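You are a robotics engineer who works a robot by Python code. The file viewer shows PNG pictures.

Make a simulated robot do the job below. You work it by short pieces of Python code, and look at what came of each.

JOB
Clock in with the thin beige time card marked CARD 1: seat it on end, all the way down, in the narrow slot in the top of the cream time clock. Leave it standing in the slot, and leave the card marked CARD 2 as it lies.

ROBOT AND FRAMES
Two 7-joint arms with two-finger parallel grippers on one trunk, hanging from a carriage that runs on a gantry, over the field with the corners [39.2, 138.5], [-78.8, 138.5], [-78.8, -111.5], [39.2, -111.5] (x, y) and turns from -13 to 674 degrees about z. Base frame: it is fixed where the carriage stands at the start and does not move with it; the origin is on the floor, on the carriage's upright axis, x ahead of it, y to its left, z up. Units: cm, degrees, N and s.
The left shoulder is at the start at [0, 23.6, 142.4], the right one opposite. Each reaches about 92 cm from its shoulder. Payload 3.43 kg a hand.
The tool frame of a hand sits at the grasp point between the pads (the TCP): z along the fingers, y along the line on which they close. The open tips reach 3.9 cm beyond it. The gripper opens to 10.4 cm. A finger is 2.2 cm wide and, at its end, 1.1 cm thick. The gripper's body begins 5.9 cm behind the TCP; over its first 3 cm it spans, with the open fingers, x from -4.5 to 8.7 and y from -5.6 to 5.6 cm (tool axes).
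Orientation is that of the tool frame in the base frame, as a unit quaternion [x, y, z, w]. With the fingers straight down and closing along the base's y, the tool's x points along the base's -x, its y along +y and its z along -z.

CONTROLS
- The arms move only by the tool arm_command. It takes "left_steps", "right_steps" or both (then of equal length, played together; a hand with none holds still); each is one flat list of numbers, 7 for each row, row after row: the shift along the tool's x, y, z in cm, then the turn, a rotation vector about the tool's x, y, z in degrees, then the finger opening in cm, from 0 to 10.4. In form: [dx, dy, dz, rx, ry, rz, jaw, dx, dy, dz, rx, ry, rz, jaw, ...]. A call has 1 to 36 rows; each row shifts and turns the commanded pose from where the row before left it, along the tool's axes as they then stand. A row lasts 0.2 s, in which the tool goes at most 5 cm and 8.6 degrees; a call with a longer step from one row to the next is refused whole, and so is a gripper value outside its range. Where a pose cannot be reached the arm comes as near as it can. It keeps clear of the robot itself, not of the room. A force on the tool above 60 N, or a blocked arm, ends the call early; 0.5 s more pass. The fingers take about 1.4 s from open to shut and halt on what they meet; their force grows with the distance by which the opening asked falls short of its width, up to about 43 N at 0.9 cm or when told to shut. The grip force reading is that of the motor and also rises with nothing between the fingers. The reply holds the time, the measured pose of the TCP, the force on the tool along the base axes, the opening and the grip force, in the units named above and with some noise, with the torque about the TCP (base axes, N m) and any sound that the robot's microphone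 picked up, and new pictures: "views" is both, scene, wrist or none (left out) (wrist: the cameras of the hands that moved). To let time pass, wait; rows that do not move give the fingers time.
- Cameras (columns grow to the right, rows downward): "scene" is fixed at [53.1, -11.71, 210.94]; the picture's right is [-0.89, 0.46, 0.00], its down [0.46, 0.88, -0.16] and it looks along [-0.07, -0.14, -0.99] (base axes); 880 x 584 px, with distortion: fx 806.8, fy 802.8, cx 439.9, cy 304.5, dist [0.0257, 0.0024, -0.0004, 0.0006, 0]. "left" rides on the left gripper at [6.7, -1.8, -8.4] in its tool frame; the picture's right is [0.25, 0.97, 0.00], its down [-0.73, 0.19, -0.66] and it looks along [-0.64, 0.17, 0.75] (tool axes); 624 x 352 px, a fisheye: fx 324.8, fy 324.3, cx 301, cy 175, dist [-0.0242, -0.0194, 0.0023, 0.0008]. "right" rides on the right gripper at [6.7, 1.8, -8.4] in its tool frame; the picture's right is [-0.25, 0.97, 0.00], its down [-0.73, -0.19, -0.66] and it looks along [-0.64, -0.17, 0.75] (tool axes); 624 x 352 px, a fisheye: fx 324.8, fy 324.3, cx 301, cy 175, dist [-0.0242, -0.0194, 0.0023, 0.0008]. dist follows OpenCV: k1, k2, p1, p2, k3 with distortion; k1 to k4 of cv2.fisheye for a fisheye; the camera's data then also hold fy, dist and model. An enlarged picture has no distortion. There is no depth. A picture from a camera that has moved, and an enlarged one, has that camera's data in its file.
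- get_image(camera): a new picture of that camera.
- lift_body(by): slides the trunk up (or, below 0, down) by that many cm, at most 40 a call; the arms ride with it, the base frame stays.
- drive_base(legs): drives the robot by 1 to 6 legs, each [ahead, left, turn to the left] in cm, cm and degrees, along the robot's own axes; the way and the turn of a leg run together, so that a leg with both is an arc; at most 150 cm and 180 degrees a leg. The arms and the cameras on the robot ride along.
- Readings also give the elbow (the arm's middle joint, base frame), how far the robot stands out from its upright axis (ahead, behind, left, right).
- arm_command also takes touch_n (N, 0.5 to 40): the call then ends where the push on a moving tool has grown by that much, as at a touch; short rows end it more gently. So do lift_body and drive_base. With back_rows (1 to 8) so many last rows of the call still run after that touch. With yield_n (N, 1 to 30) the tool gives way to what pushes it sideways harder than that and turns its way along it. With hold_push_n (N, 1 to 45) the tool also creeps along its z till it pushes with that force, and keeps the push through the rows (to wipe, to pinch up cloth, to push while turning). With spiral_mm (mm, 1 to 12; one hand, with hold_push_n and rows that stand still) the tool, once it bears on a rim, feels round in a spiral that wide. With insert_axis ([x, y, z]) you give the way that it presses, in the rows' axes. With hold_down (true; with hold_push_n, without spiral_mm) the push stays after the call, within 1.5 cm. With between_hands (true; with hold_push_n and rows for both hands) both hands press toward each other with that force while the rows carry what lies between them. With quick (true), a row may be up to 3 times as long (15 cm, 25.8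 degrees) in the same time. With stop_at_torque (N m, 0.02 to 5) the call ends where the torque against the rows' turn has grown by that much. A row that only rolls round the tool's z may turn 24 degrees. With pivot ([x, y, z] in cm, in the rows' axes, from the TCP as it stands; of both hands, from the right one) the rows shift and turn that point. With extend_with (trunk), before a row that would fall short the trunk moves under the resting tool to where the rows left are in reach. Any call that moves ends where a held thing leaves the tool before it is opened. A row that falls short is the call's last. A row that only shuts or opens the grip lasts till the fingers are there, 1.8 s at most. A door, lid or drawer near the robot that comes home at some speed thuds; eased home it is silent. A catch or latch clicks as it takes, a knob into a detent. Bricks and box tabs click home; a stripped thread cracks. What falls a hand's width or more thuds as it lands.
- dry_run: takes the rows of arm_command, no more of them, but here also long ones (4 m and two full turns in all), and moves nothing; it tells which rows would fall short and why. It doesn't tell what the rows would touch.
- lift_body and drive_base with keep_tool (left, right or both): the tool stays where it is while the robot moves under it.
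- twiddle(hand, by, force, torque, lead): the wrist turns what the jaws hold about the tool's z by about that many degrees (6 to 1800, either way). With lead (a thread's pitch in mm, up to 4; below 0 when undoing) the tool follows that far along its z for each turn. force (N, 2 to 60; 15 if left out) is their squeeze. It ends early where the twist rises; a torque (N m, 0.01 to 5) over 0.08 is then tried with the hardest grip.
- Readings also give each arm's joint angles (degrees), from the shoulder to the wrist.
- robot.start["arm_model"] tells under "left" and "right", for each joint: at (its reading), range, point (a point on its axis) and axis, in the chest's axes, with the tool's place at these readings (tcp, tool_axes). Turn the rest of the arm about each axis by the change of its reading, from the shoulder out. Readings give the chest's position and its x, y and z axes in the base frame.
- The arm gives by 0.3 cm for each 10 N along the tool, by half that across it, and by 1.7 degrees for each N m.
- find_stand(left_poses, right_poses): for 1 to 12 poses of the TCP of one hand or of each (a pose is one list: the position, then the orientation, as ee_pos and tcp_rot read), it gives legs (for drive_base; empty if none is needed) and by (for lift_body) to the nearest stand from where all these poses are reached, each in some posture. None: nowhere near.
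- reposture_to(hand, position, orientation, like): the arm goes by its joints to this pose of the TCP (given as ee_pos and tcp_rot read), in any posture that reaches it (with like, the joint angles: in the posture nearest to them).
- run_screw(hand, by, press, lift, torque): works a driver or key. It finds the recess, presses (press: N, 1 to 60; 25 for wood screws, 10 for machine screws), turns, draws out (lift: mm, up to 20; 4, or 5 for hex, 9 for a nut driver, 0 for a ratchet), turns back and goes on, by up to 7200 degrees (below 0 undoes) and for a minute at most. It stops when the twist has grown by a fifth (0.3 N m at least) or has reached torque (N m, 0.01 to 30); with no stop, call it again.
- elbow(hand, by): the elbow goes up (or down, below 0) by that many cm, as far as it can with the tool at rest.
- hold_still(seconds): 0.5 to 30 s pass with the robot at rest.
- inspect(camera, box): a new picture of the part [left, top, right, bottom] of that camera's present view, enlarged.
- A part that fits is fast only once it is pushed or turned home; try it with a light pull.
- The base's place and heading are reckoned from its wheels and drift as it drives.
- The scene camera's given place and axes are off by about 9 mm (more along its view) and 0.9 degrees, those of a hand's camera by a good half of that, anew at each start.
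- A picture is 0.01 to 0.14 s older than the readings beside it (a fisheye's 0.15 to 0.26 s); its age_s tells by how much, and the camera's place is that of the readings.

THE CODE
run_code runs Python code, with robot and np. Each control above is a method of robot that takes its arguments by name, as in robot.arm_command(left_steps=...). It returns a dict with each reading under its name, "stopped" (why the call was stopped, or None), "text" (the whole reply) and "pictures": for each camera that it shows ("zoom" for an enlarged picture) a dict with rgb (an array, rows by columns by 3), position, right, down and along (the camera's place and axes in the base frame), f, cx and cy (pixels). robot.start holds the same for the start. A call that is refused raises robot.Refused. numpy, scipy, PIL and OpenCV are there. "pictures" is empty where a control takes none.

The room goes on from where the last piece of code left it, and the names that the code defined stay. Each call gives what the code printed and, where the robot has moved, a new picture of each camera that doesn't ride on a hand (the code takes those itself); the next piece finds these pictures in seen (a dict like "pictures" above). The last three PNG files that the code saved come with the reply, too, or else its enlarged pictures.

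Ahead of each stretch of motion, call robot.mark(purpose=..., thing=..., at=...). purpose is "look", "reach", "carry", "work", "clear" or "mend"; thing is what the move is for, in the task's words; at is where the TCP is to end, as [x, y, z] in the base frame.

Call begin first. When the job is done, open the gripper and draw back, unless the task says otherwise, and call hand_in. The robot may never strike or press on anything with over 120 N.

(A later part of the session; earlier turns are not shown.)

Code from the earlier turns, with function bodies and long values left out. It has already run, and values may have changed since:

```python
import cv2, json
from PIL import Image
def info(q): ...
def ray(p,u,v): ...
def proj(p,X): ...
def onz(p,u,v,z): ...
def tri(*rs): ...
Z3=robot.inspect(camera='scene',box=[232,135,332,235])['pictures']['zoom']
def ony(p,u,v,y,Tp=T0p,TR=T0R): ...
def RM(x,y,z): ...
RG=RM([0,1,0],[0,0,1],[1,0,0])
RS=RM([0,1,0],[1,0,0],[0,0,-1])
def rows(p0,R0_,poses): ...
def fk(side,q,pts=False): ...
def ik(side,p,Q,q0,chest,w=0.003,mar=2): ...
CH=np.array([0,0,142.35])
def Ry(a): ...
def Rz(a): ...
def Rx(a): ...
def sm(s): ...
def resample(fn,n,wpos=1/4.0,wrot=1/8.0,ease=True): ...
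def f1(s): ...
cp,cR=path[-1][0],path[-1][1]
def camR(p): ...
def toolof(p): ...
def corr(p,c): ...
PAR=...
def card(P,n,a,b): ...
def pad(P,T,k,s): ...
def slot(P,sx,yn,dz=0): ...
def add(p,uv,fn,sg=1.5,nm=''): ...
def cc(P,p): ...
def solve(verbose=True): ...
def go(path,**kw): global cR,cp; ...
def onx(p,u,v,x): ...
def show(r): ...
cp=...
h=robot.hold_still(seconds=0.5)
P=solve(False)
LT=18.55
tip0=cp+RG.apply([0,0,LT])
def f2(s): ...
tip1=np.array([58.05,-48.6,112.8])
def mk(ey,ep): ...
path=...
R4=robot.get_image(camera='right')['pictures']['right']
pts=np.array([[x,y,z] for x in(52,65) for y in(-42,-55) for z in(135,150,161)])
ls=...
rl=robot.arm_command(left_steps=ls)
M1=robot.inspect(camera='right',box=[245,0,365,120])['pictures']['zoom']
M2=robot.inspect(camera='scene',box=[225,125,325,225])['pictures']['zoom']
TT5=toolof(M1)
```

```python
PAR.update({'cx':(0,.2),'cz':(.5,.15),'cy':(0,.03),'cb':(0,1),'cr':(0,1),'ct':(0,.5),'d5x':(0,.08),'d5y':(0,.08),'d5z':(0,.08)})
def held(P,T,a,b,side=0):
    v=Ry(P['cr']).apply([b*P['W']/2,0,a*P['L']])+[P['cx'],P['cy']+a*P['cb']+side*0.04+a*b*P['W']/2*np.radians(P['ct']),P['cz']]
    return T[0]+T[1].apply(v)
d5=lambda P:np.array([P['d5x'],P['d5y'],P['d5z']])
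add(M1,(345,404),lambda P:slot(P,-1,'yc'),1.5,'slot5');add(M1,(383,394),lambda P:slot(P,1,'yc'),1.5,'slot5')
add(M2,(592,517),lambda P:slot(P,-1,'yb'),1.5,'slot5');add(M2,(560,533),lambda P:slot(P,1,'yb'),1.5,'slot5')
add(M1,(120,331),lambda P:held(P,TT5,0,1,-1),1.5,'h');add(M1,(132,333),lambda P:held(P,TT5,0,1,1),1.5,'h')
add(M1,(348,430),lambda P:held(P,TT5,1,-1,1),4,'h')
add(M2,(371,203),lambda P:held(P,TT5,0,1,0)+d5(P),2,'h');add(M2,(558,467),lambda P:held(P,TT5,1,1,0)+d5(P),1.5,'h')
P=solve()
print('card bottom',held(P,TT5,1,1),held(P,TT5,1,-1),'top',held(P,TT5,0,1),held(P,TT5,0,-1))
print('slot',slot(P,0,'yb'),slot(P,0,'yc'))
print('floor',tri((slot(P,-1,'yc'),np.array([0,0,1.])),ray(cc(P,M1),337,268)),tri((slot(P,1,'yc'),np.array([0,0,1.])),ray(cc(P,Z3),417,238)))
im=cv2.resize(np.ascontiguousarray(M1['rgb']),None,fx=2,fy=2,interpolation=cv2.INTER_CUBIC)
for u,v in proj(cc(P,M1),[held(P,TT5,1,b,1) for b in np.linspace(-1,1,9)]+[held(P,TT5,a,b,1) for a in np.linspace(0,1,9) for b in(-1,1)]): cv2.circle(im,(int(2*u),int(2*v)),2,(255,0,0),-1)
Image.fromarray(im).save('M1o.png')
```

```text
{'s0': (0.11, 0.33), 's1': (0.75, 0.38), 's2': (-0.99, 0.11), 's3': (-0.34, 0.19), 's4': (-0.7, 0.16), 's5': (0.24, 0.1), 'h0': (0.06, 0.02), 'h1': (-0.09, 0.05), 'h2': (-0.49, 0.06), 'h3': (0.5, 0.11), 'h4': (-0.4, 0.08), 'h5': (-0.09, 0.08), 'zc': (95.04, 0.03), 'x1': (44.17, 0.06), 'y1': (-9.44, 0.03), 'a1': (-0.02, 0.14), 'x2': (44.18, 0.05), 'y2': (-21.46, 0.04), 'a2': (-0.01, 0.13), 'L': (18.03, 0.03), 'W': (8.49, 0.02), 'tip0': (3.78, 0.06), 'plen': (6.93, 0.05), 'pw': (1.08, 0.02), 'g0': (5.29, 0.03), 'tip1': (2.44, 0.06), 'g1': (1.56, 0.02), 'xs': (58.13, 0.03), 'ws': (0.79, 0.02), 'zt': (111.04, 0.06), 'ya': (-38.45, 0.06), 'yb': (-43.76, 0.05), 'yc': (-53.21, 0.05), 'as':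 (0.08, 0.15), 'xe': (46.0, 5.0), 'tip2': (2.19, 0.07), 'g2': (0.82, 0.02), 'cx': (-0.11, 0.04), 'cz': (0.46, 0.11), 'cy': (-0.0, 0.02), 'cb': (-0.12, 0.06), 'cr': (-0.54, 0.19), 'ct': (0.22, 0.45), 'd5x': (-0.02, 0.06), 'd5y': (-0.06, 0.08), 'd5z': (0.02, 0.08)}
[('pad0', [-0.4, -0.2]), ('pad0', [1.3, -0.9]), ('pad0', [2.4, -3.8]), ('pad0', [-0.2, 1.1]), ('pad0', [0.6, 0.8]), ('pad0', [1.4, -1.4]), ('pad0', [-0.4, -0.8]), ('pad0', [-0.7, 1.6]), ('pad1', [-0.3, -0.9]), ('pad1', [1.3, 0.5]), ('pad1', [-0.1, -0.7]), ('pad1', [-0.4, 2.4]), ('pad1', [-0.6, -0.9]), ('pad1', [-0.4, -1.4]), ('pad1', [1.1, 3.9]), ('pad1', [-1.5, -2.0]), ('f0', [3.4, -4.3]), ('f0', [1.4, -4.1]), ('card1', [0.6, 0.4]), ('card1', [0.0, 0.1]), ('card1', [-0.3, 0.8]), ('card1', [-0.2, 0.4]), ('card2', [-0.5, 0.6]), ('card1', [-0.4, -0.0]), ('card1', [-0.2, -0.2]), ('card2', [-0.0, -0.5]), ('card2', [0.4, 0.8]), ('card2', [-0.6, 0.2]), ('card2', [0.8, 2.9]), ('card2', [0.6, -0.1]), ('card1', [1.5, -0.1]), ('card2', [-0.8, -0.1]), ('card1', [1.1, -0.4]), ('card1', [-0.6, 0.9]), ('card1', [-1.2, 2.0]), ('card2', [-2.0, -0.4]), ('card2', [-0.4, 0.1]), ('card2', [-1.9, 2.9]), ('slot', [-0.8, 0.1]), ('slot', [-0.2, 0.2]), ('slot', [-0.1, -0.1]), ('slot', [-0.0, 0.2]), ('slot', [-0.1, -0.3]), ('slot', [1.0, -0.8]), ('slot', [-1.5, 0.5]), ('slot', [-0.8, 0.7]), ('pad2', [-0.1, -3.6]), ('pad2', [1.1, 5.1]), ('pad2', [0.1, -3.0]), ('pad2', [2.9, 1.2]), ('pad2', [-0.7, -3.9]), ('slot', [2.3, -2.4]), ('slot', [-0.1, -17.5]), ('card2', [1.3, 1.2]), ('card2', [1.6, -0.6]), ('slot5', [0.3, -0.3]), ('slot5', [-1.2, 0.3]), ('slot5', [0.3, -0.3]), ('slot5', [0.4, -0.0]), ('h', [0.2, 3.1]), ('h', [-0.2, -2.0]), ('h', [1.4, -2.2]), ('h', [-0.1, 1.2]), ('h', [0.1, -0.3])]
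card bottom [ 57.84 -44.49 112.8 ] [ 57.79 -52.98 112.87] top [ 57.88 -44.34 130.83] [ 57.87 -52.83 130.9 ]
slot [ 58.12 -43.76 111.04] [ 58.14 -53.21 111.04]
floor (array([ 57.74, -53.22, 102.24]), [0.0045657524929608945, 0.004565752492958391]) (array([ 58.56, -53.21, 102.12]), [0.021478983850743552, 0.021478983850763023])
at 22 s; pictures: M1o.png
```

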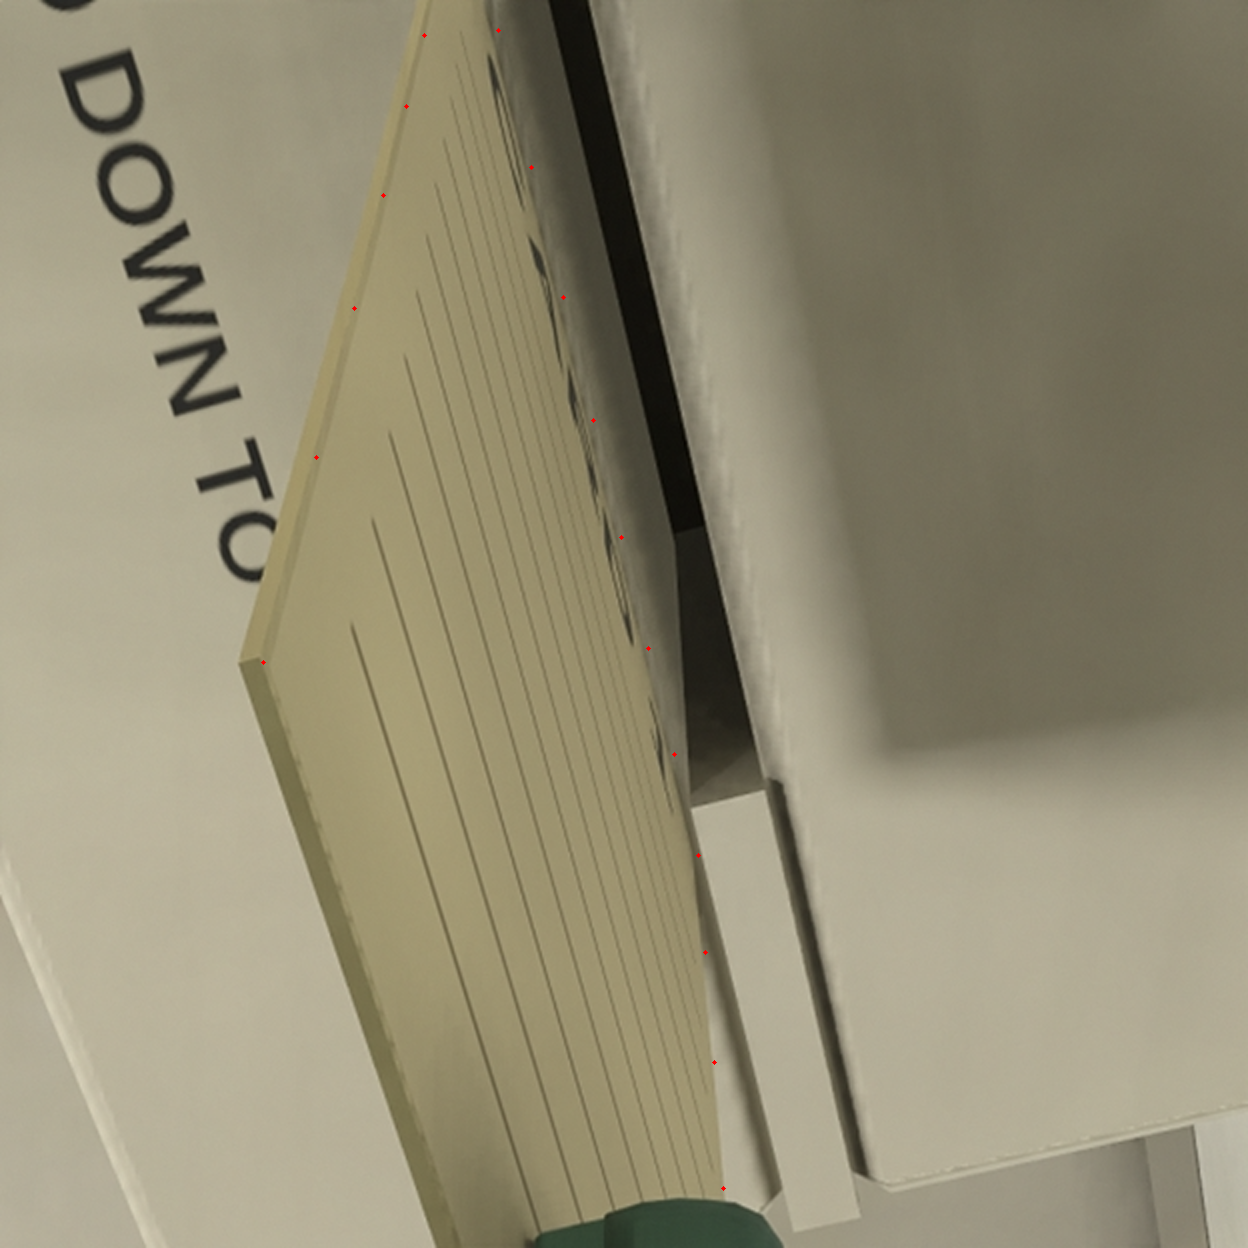

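```python
p0=cp.copy();d=np.array([0.31,0.21,0])
path=[(p0+d*.5-[0,0,.15],RS,0),(p0+d-[0,0,.45],RS,0)]+[(p0+d-[0,0,z],RS,0) for z in(.85,1.25,1.65,2.05,2.45,2.8)]
r6=go(path,views='wrist',touch_n=2.5)
N1=robot.inspect(camera='right',box=[245,0,365,120])['pictures']['zoom']
N2=robot.inspect(camera='scene',box=[225,125,325,225])['pictures']['zoom']
TT6=toolof(N1);print(TT6[0],(TT6[1]*RS.inv()).as_rotvec(degrees=True),held(P,TT6,1,1),held(P,TT6,1,-1))
```

```text
time_s: 23.7
right_ee_pos: [58.11, -48.45, 128.55]
right_tcp_rot: [0.708, 0.706, 0.0, 0.001]
right_contact_force: [0.0, -0.9, 0.1]
right_torque: [0.01, 0.0, 0.01]
right_gripper_width: 0.09
right_gripper_force: 37.0
right_joint angles: [23.1, 36.0, 50.2, 18.7, 131.4, 132.4, -161.6]
right_elbow: [23.44, -33.98, 143.94]
right joints allow a turn about the tool's z of: [350.0, -10.0]
trunk travel left (down, up): [-63.7, 0.3]
robot x, y, heading: [-0.01, -0.21, -0.0]
chest position: [-0.04, 0.01, 154.4]
stopped None
[ 58.21 -48.27 128.58] [ 0.07 -0.08  0.  ] [ 58.13 -44.28 110.05] [ 58.1  -52.78 110.12]
at 24 s; pictures: scene, 067_zoom.png, 068_zoom.png
```

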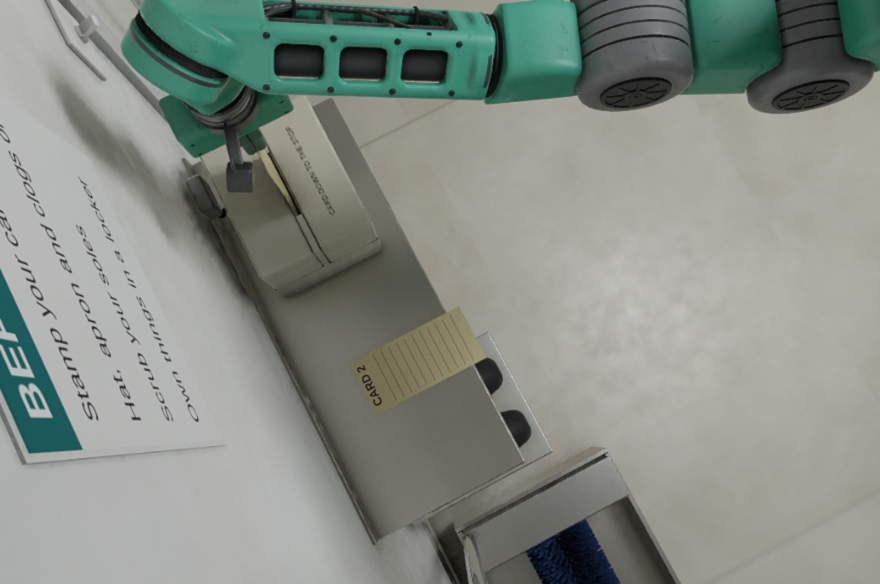

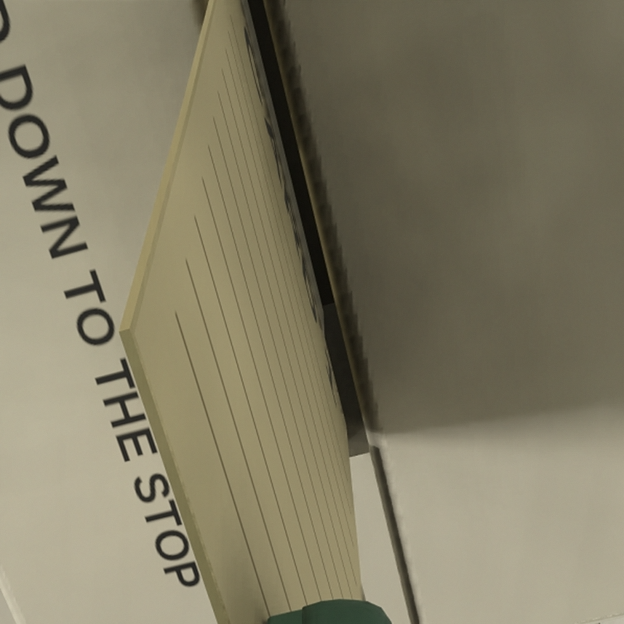

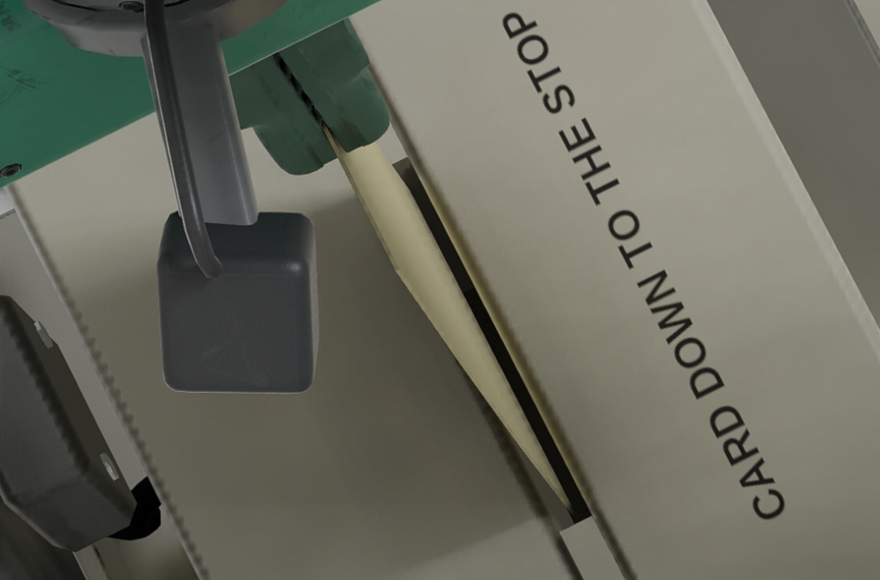

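```python
p0=cp.copy()
zs_=list(np.arange(1,16)*0.48)+[7.5,7.7,7.85,7.95,8.05,8.15,8.25,8.35,8.45]
r7=go([(p0-[0,0,z],RS,0) for z in zs_],views='wrist',touch_n=2.5)
O1=robot.inspect(camera='right',box=[220,0,400,180])['pictures']['zoom']
O2=robot.inspect(camera='scene',box=[225,130,335,240])['pictures']['zoom']
TT7=toolof(O1);print(TT7[0],(TT7[1]*RS.inv()).as_rotvec(degrees=True),held(P,TT7,1,1),held(P,TT7,1,-1))
```

```text
time_s: 29.1
right_ee_pos: [58.23, -48.44, 120.43]
right_tcp_rot: [0.708, 0.707, 0.003, 0.0]
right_contact_force: [1.0, 0.0, 0.2]
right_torque: [0.04, -0.02, -0.03]
right_gripper_width: 0.09
right_gripper_force: 37.5
right_joint angles: [23.2, 33.5, 41.7, 22.8, 138.7, 121.1, -154.6]
right_elbow: [23.6, -33.36, 140.56]
right joints allow a turn about the tool's z of: [330.0, -20.0]
trunk travel left (down, up): [-63.7, 0.3]
robot x, y, heading: [-0.01, -0.21, -0.0]
chest position: [-0.04, 0.01, 154.4]
stopped in row 24 (right hand): the force on the tool changed by as much as was asked; the commanded pose now lies on the row's line, as far along as the tool got
stopped stopped in row 24 (right hand): the force on the tool changed by as much as was asked; the commanded pose now lies on the row's line, as far along as the tool got
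[ 58.3  -48.32 120.49] [ 0.17 -0.35 -0.05] [ 58.32 -44.3  101.97] [ 58.27 -52.8  102.02]
at 29 s; pictures: scene, 071_zoom.png, 072_zoom.png
```

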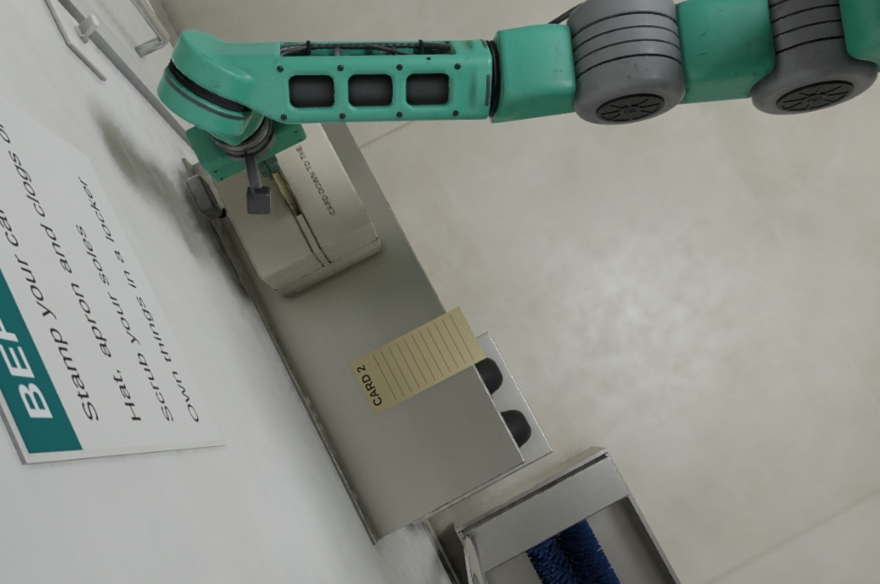

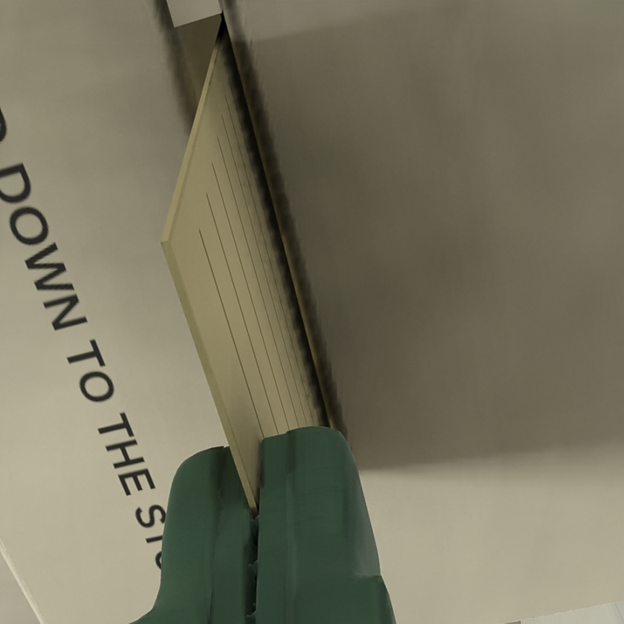

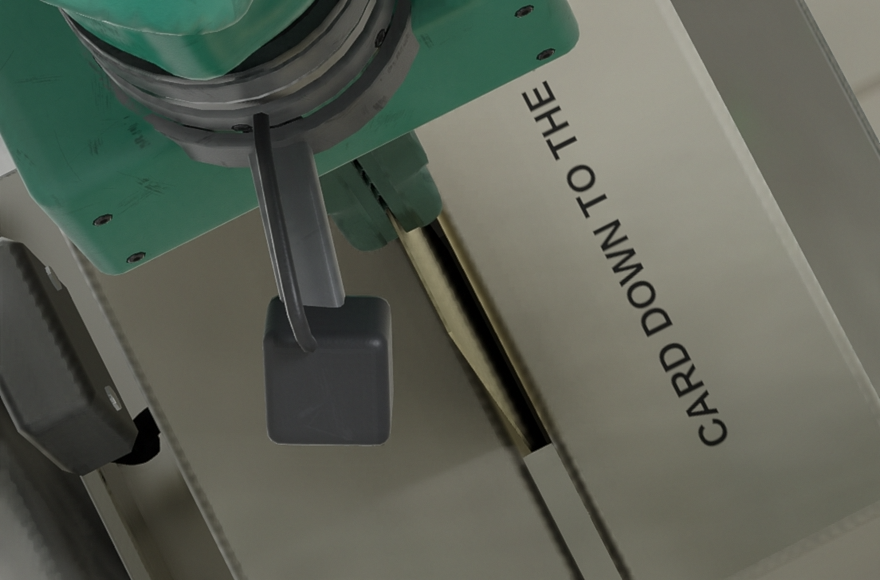

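```python
cp=np.array([cp[0],cp[1],120.45]);p0=cp.copy()
path=[(p0,RS,4.5)]+[(p0+[dx,0,dz],RS,4.5) for dx,dz in[(0,.7),(0,2.2),(0,4.0),(-.4,5.6),(-1.8,6.8),(-4.2,7.3),(-7.2,7.3),(-10,7.0),(-12,6.7),(-12.8,6.5)]]
d=robot.dry_run(right_steps=rows(cp,cR,path))['text'];print(d)
if 'every row' in d:
    robot.mark(purpose='clear',thing='time card marked CARD 1',at=path[-1][0].tolist())
    r8=go(path,views='wrist')
    R8=robot.get_image(camera='right')['pictures']['right']
    Image.fromarray(R8['rgb']).resize((1248,704),Image.LANCZOS).save('R8.png')
    Q2=robot.inspect(camera='scene',box=[215,115,335,235])['pictures']['zoom'];Image.fromarray(Q2['rgb']).save('Q2.png')
    Q3=robot.inspect(camera='scene',box=[330,290,570,510])['pictures']['zoom'];Image.fromarray(Q3['rgb']).save('Q3.png')
```

```text
every row is in reach
time_s: 32.5
right_ee_pos: [45.44, -48.26, 127.07]
right_tcp_rot: [0.707, 0.707, -0.001, 0.001]
right_contact_force: [0.0, -0.3, 0.1]
right_torque: [0.01, 0.0, 0.0]
right_gripper_width: 4.46
right_gripper_force: 0.0
right_joint angles: [28.5, -6.2, 89.2, 25.3, 126.9, 138.7, -171.4]
right_elbow: [13.05, -30.6, 140.2]
right joints allow a turn about the tool's z of: [360.0, 0.0]
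trunk travel left (down, up): [-63.7, 0.3]
robot x, y, heading: [-0.01, -0.21, -0.0]
chest position: [0.03, -0.08, 154.65]
stopped None
at 33 s; pictures: scene, R8.png, Q2.png, Q3.png
```

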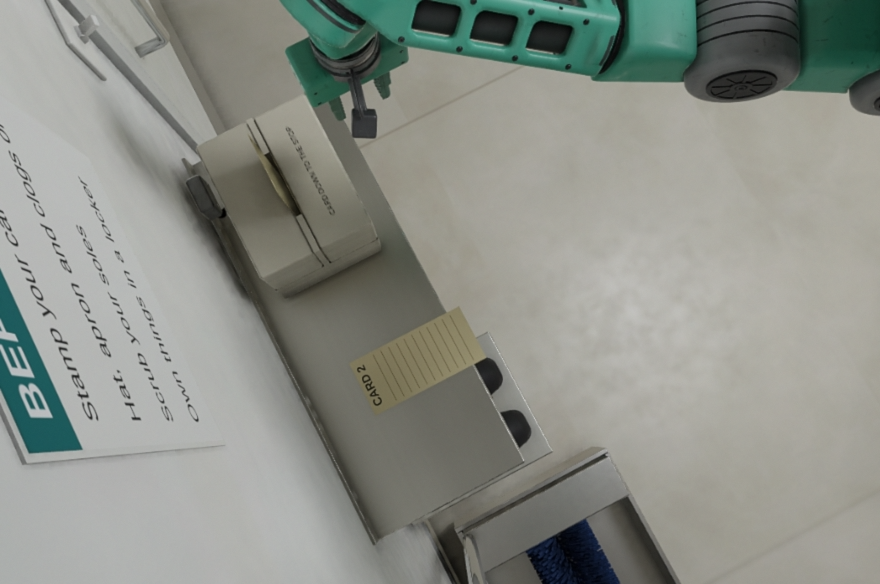

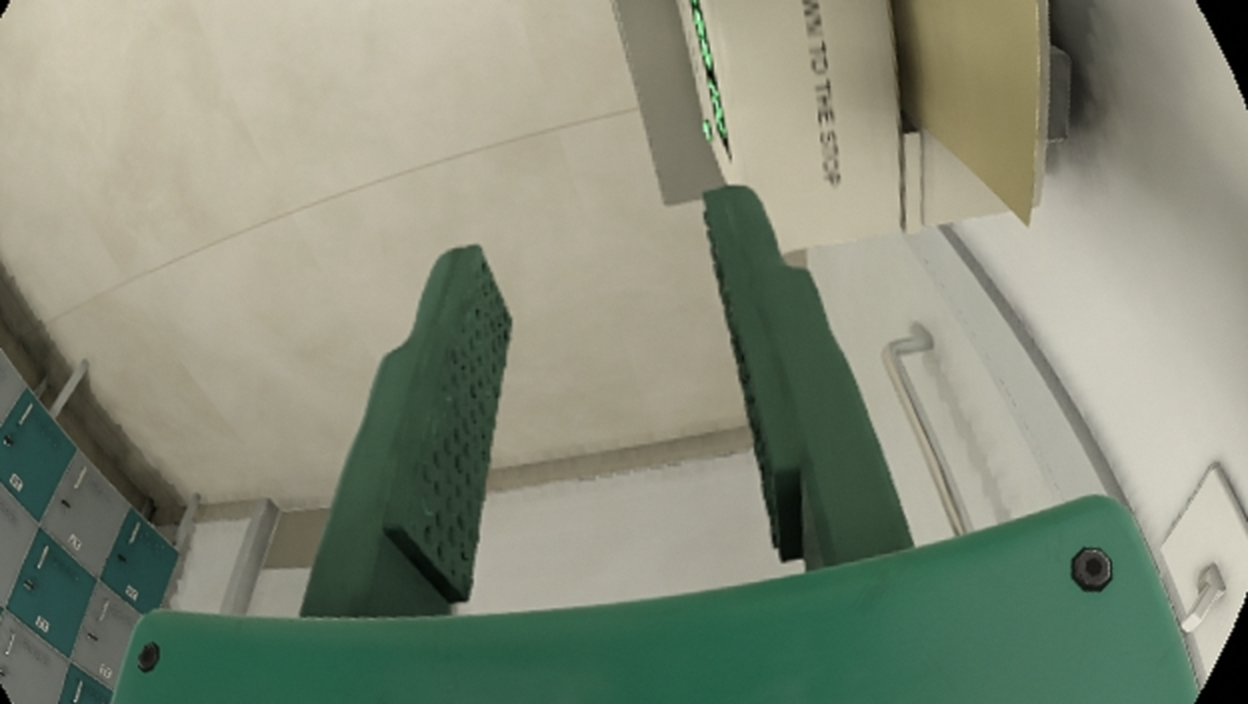

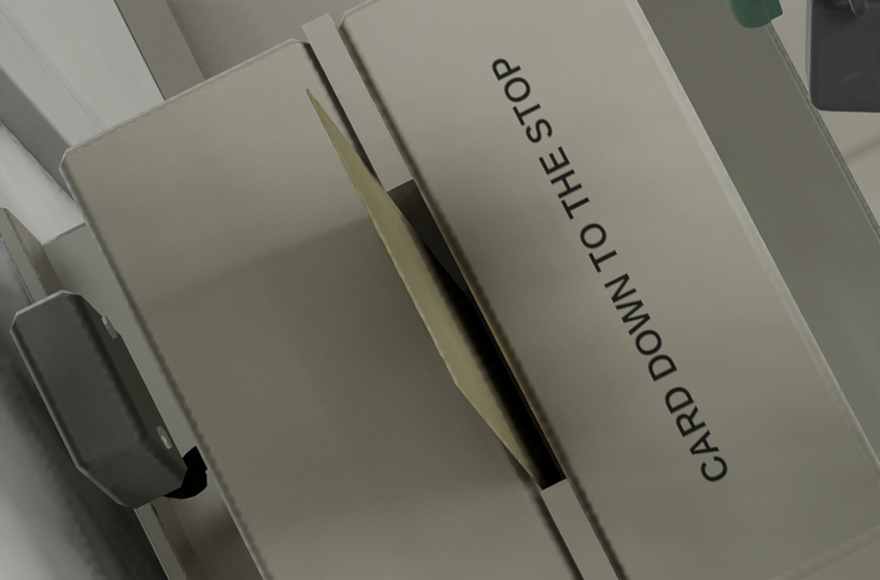

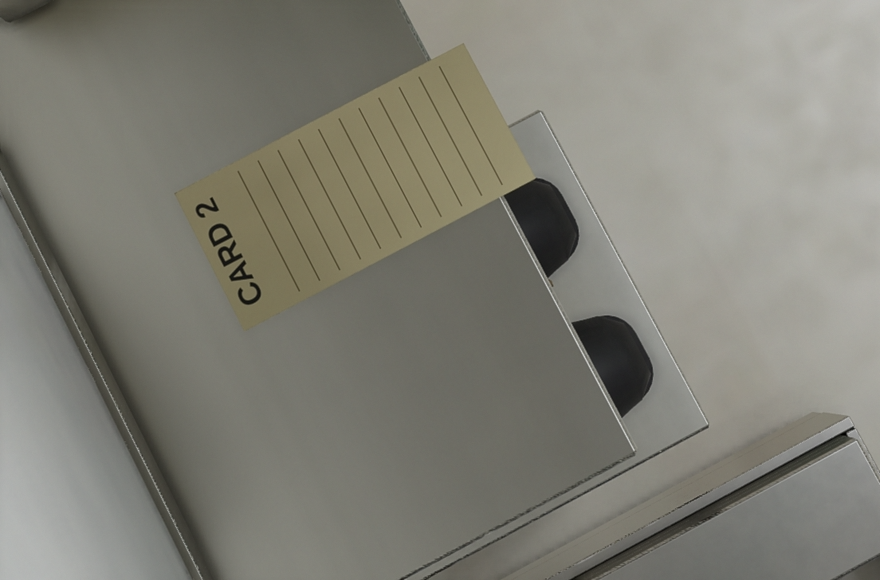

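```python
X,e=tri(ray(cc(P,Q2),307,89),ray(cc(P,R8),514.3,113));print(X,e,'sticks out',X[2]-P['zt'],'bottom',X[2]-P['L'])
print(onz(cc(P,Q2),456,383,X[2]))
Q4=robot.inspect(camera='right',box=[310,0,410,100])['pictures']['zoom'];Image.fromarray(Q4['rgb']).save('Q4.png')
L2=robot.get_image(camera='left')['pictures']['left'];Image.fromarray(L2['rgb']).resize((1248,704),Image.LANCZOS).save('L2.png')
```

```text
[ 58.69 -52.81 119.8 ] [0.04194435609447676, 0.04194435609448156] sticks out 8.758315757727914 bottom 101.77085695276098
[ 58.69 -44.35 119.8 ]
at 33 s; pictures: Q4.png, L2.png
```

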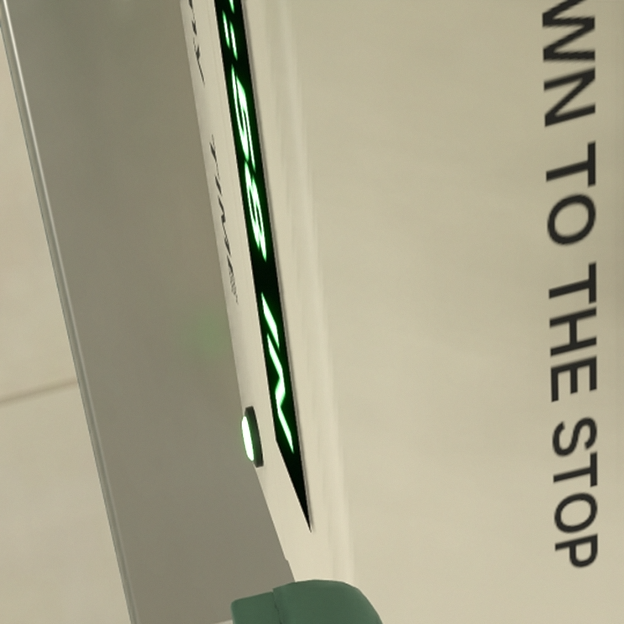

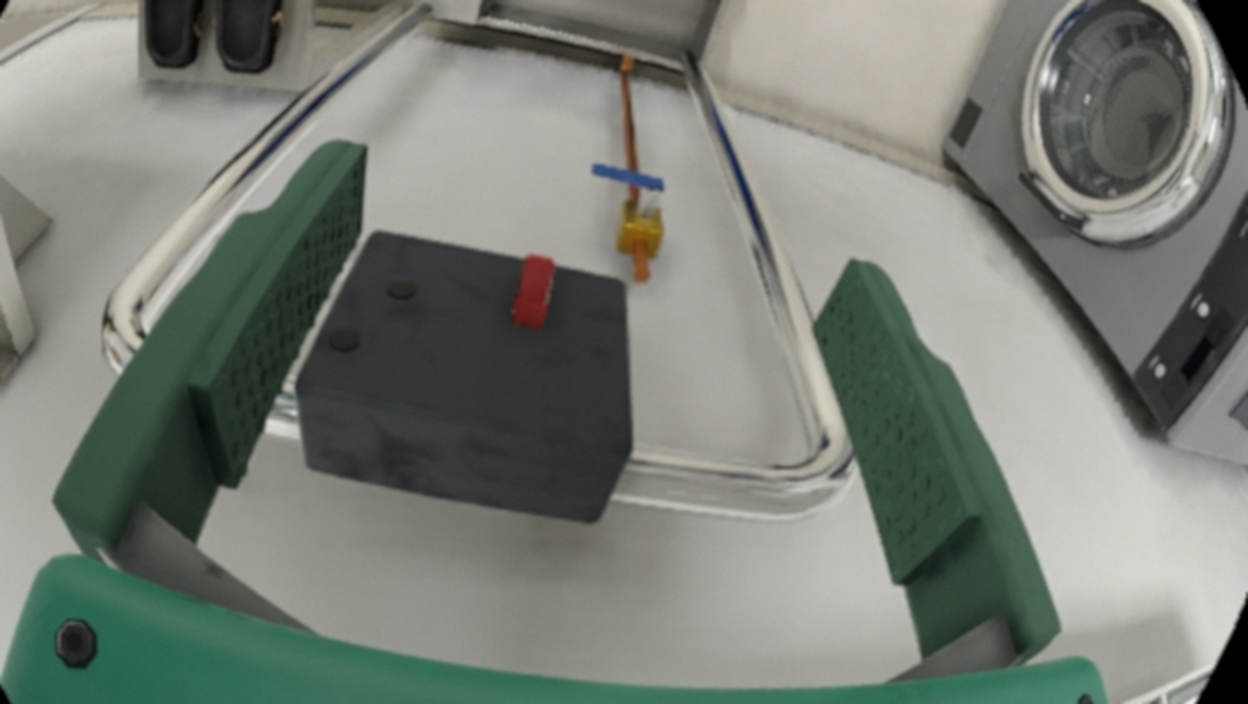

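Request:
hand_in()

```text
Handed in.
```

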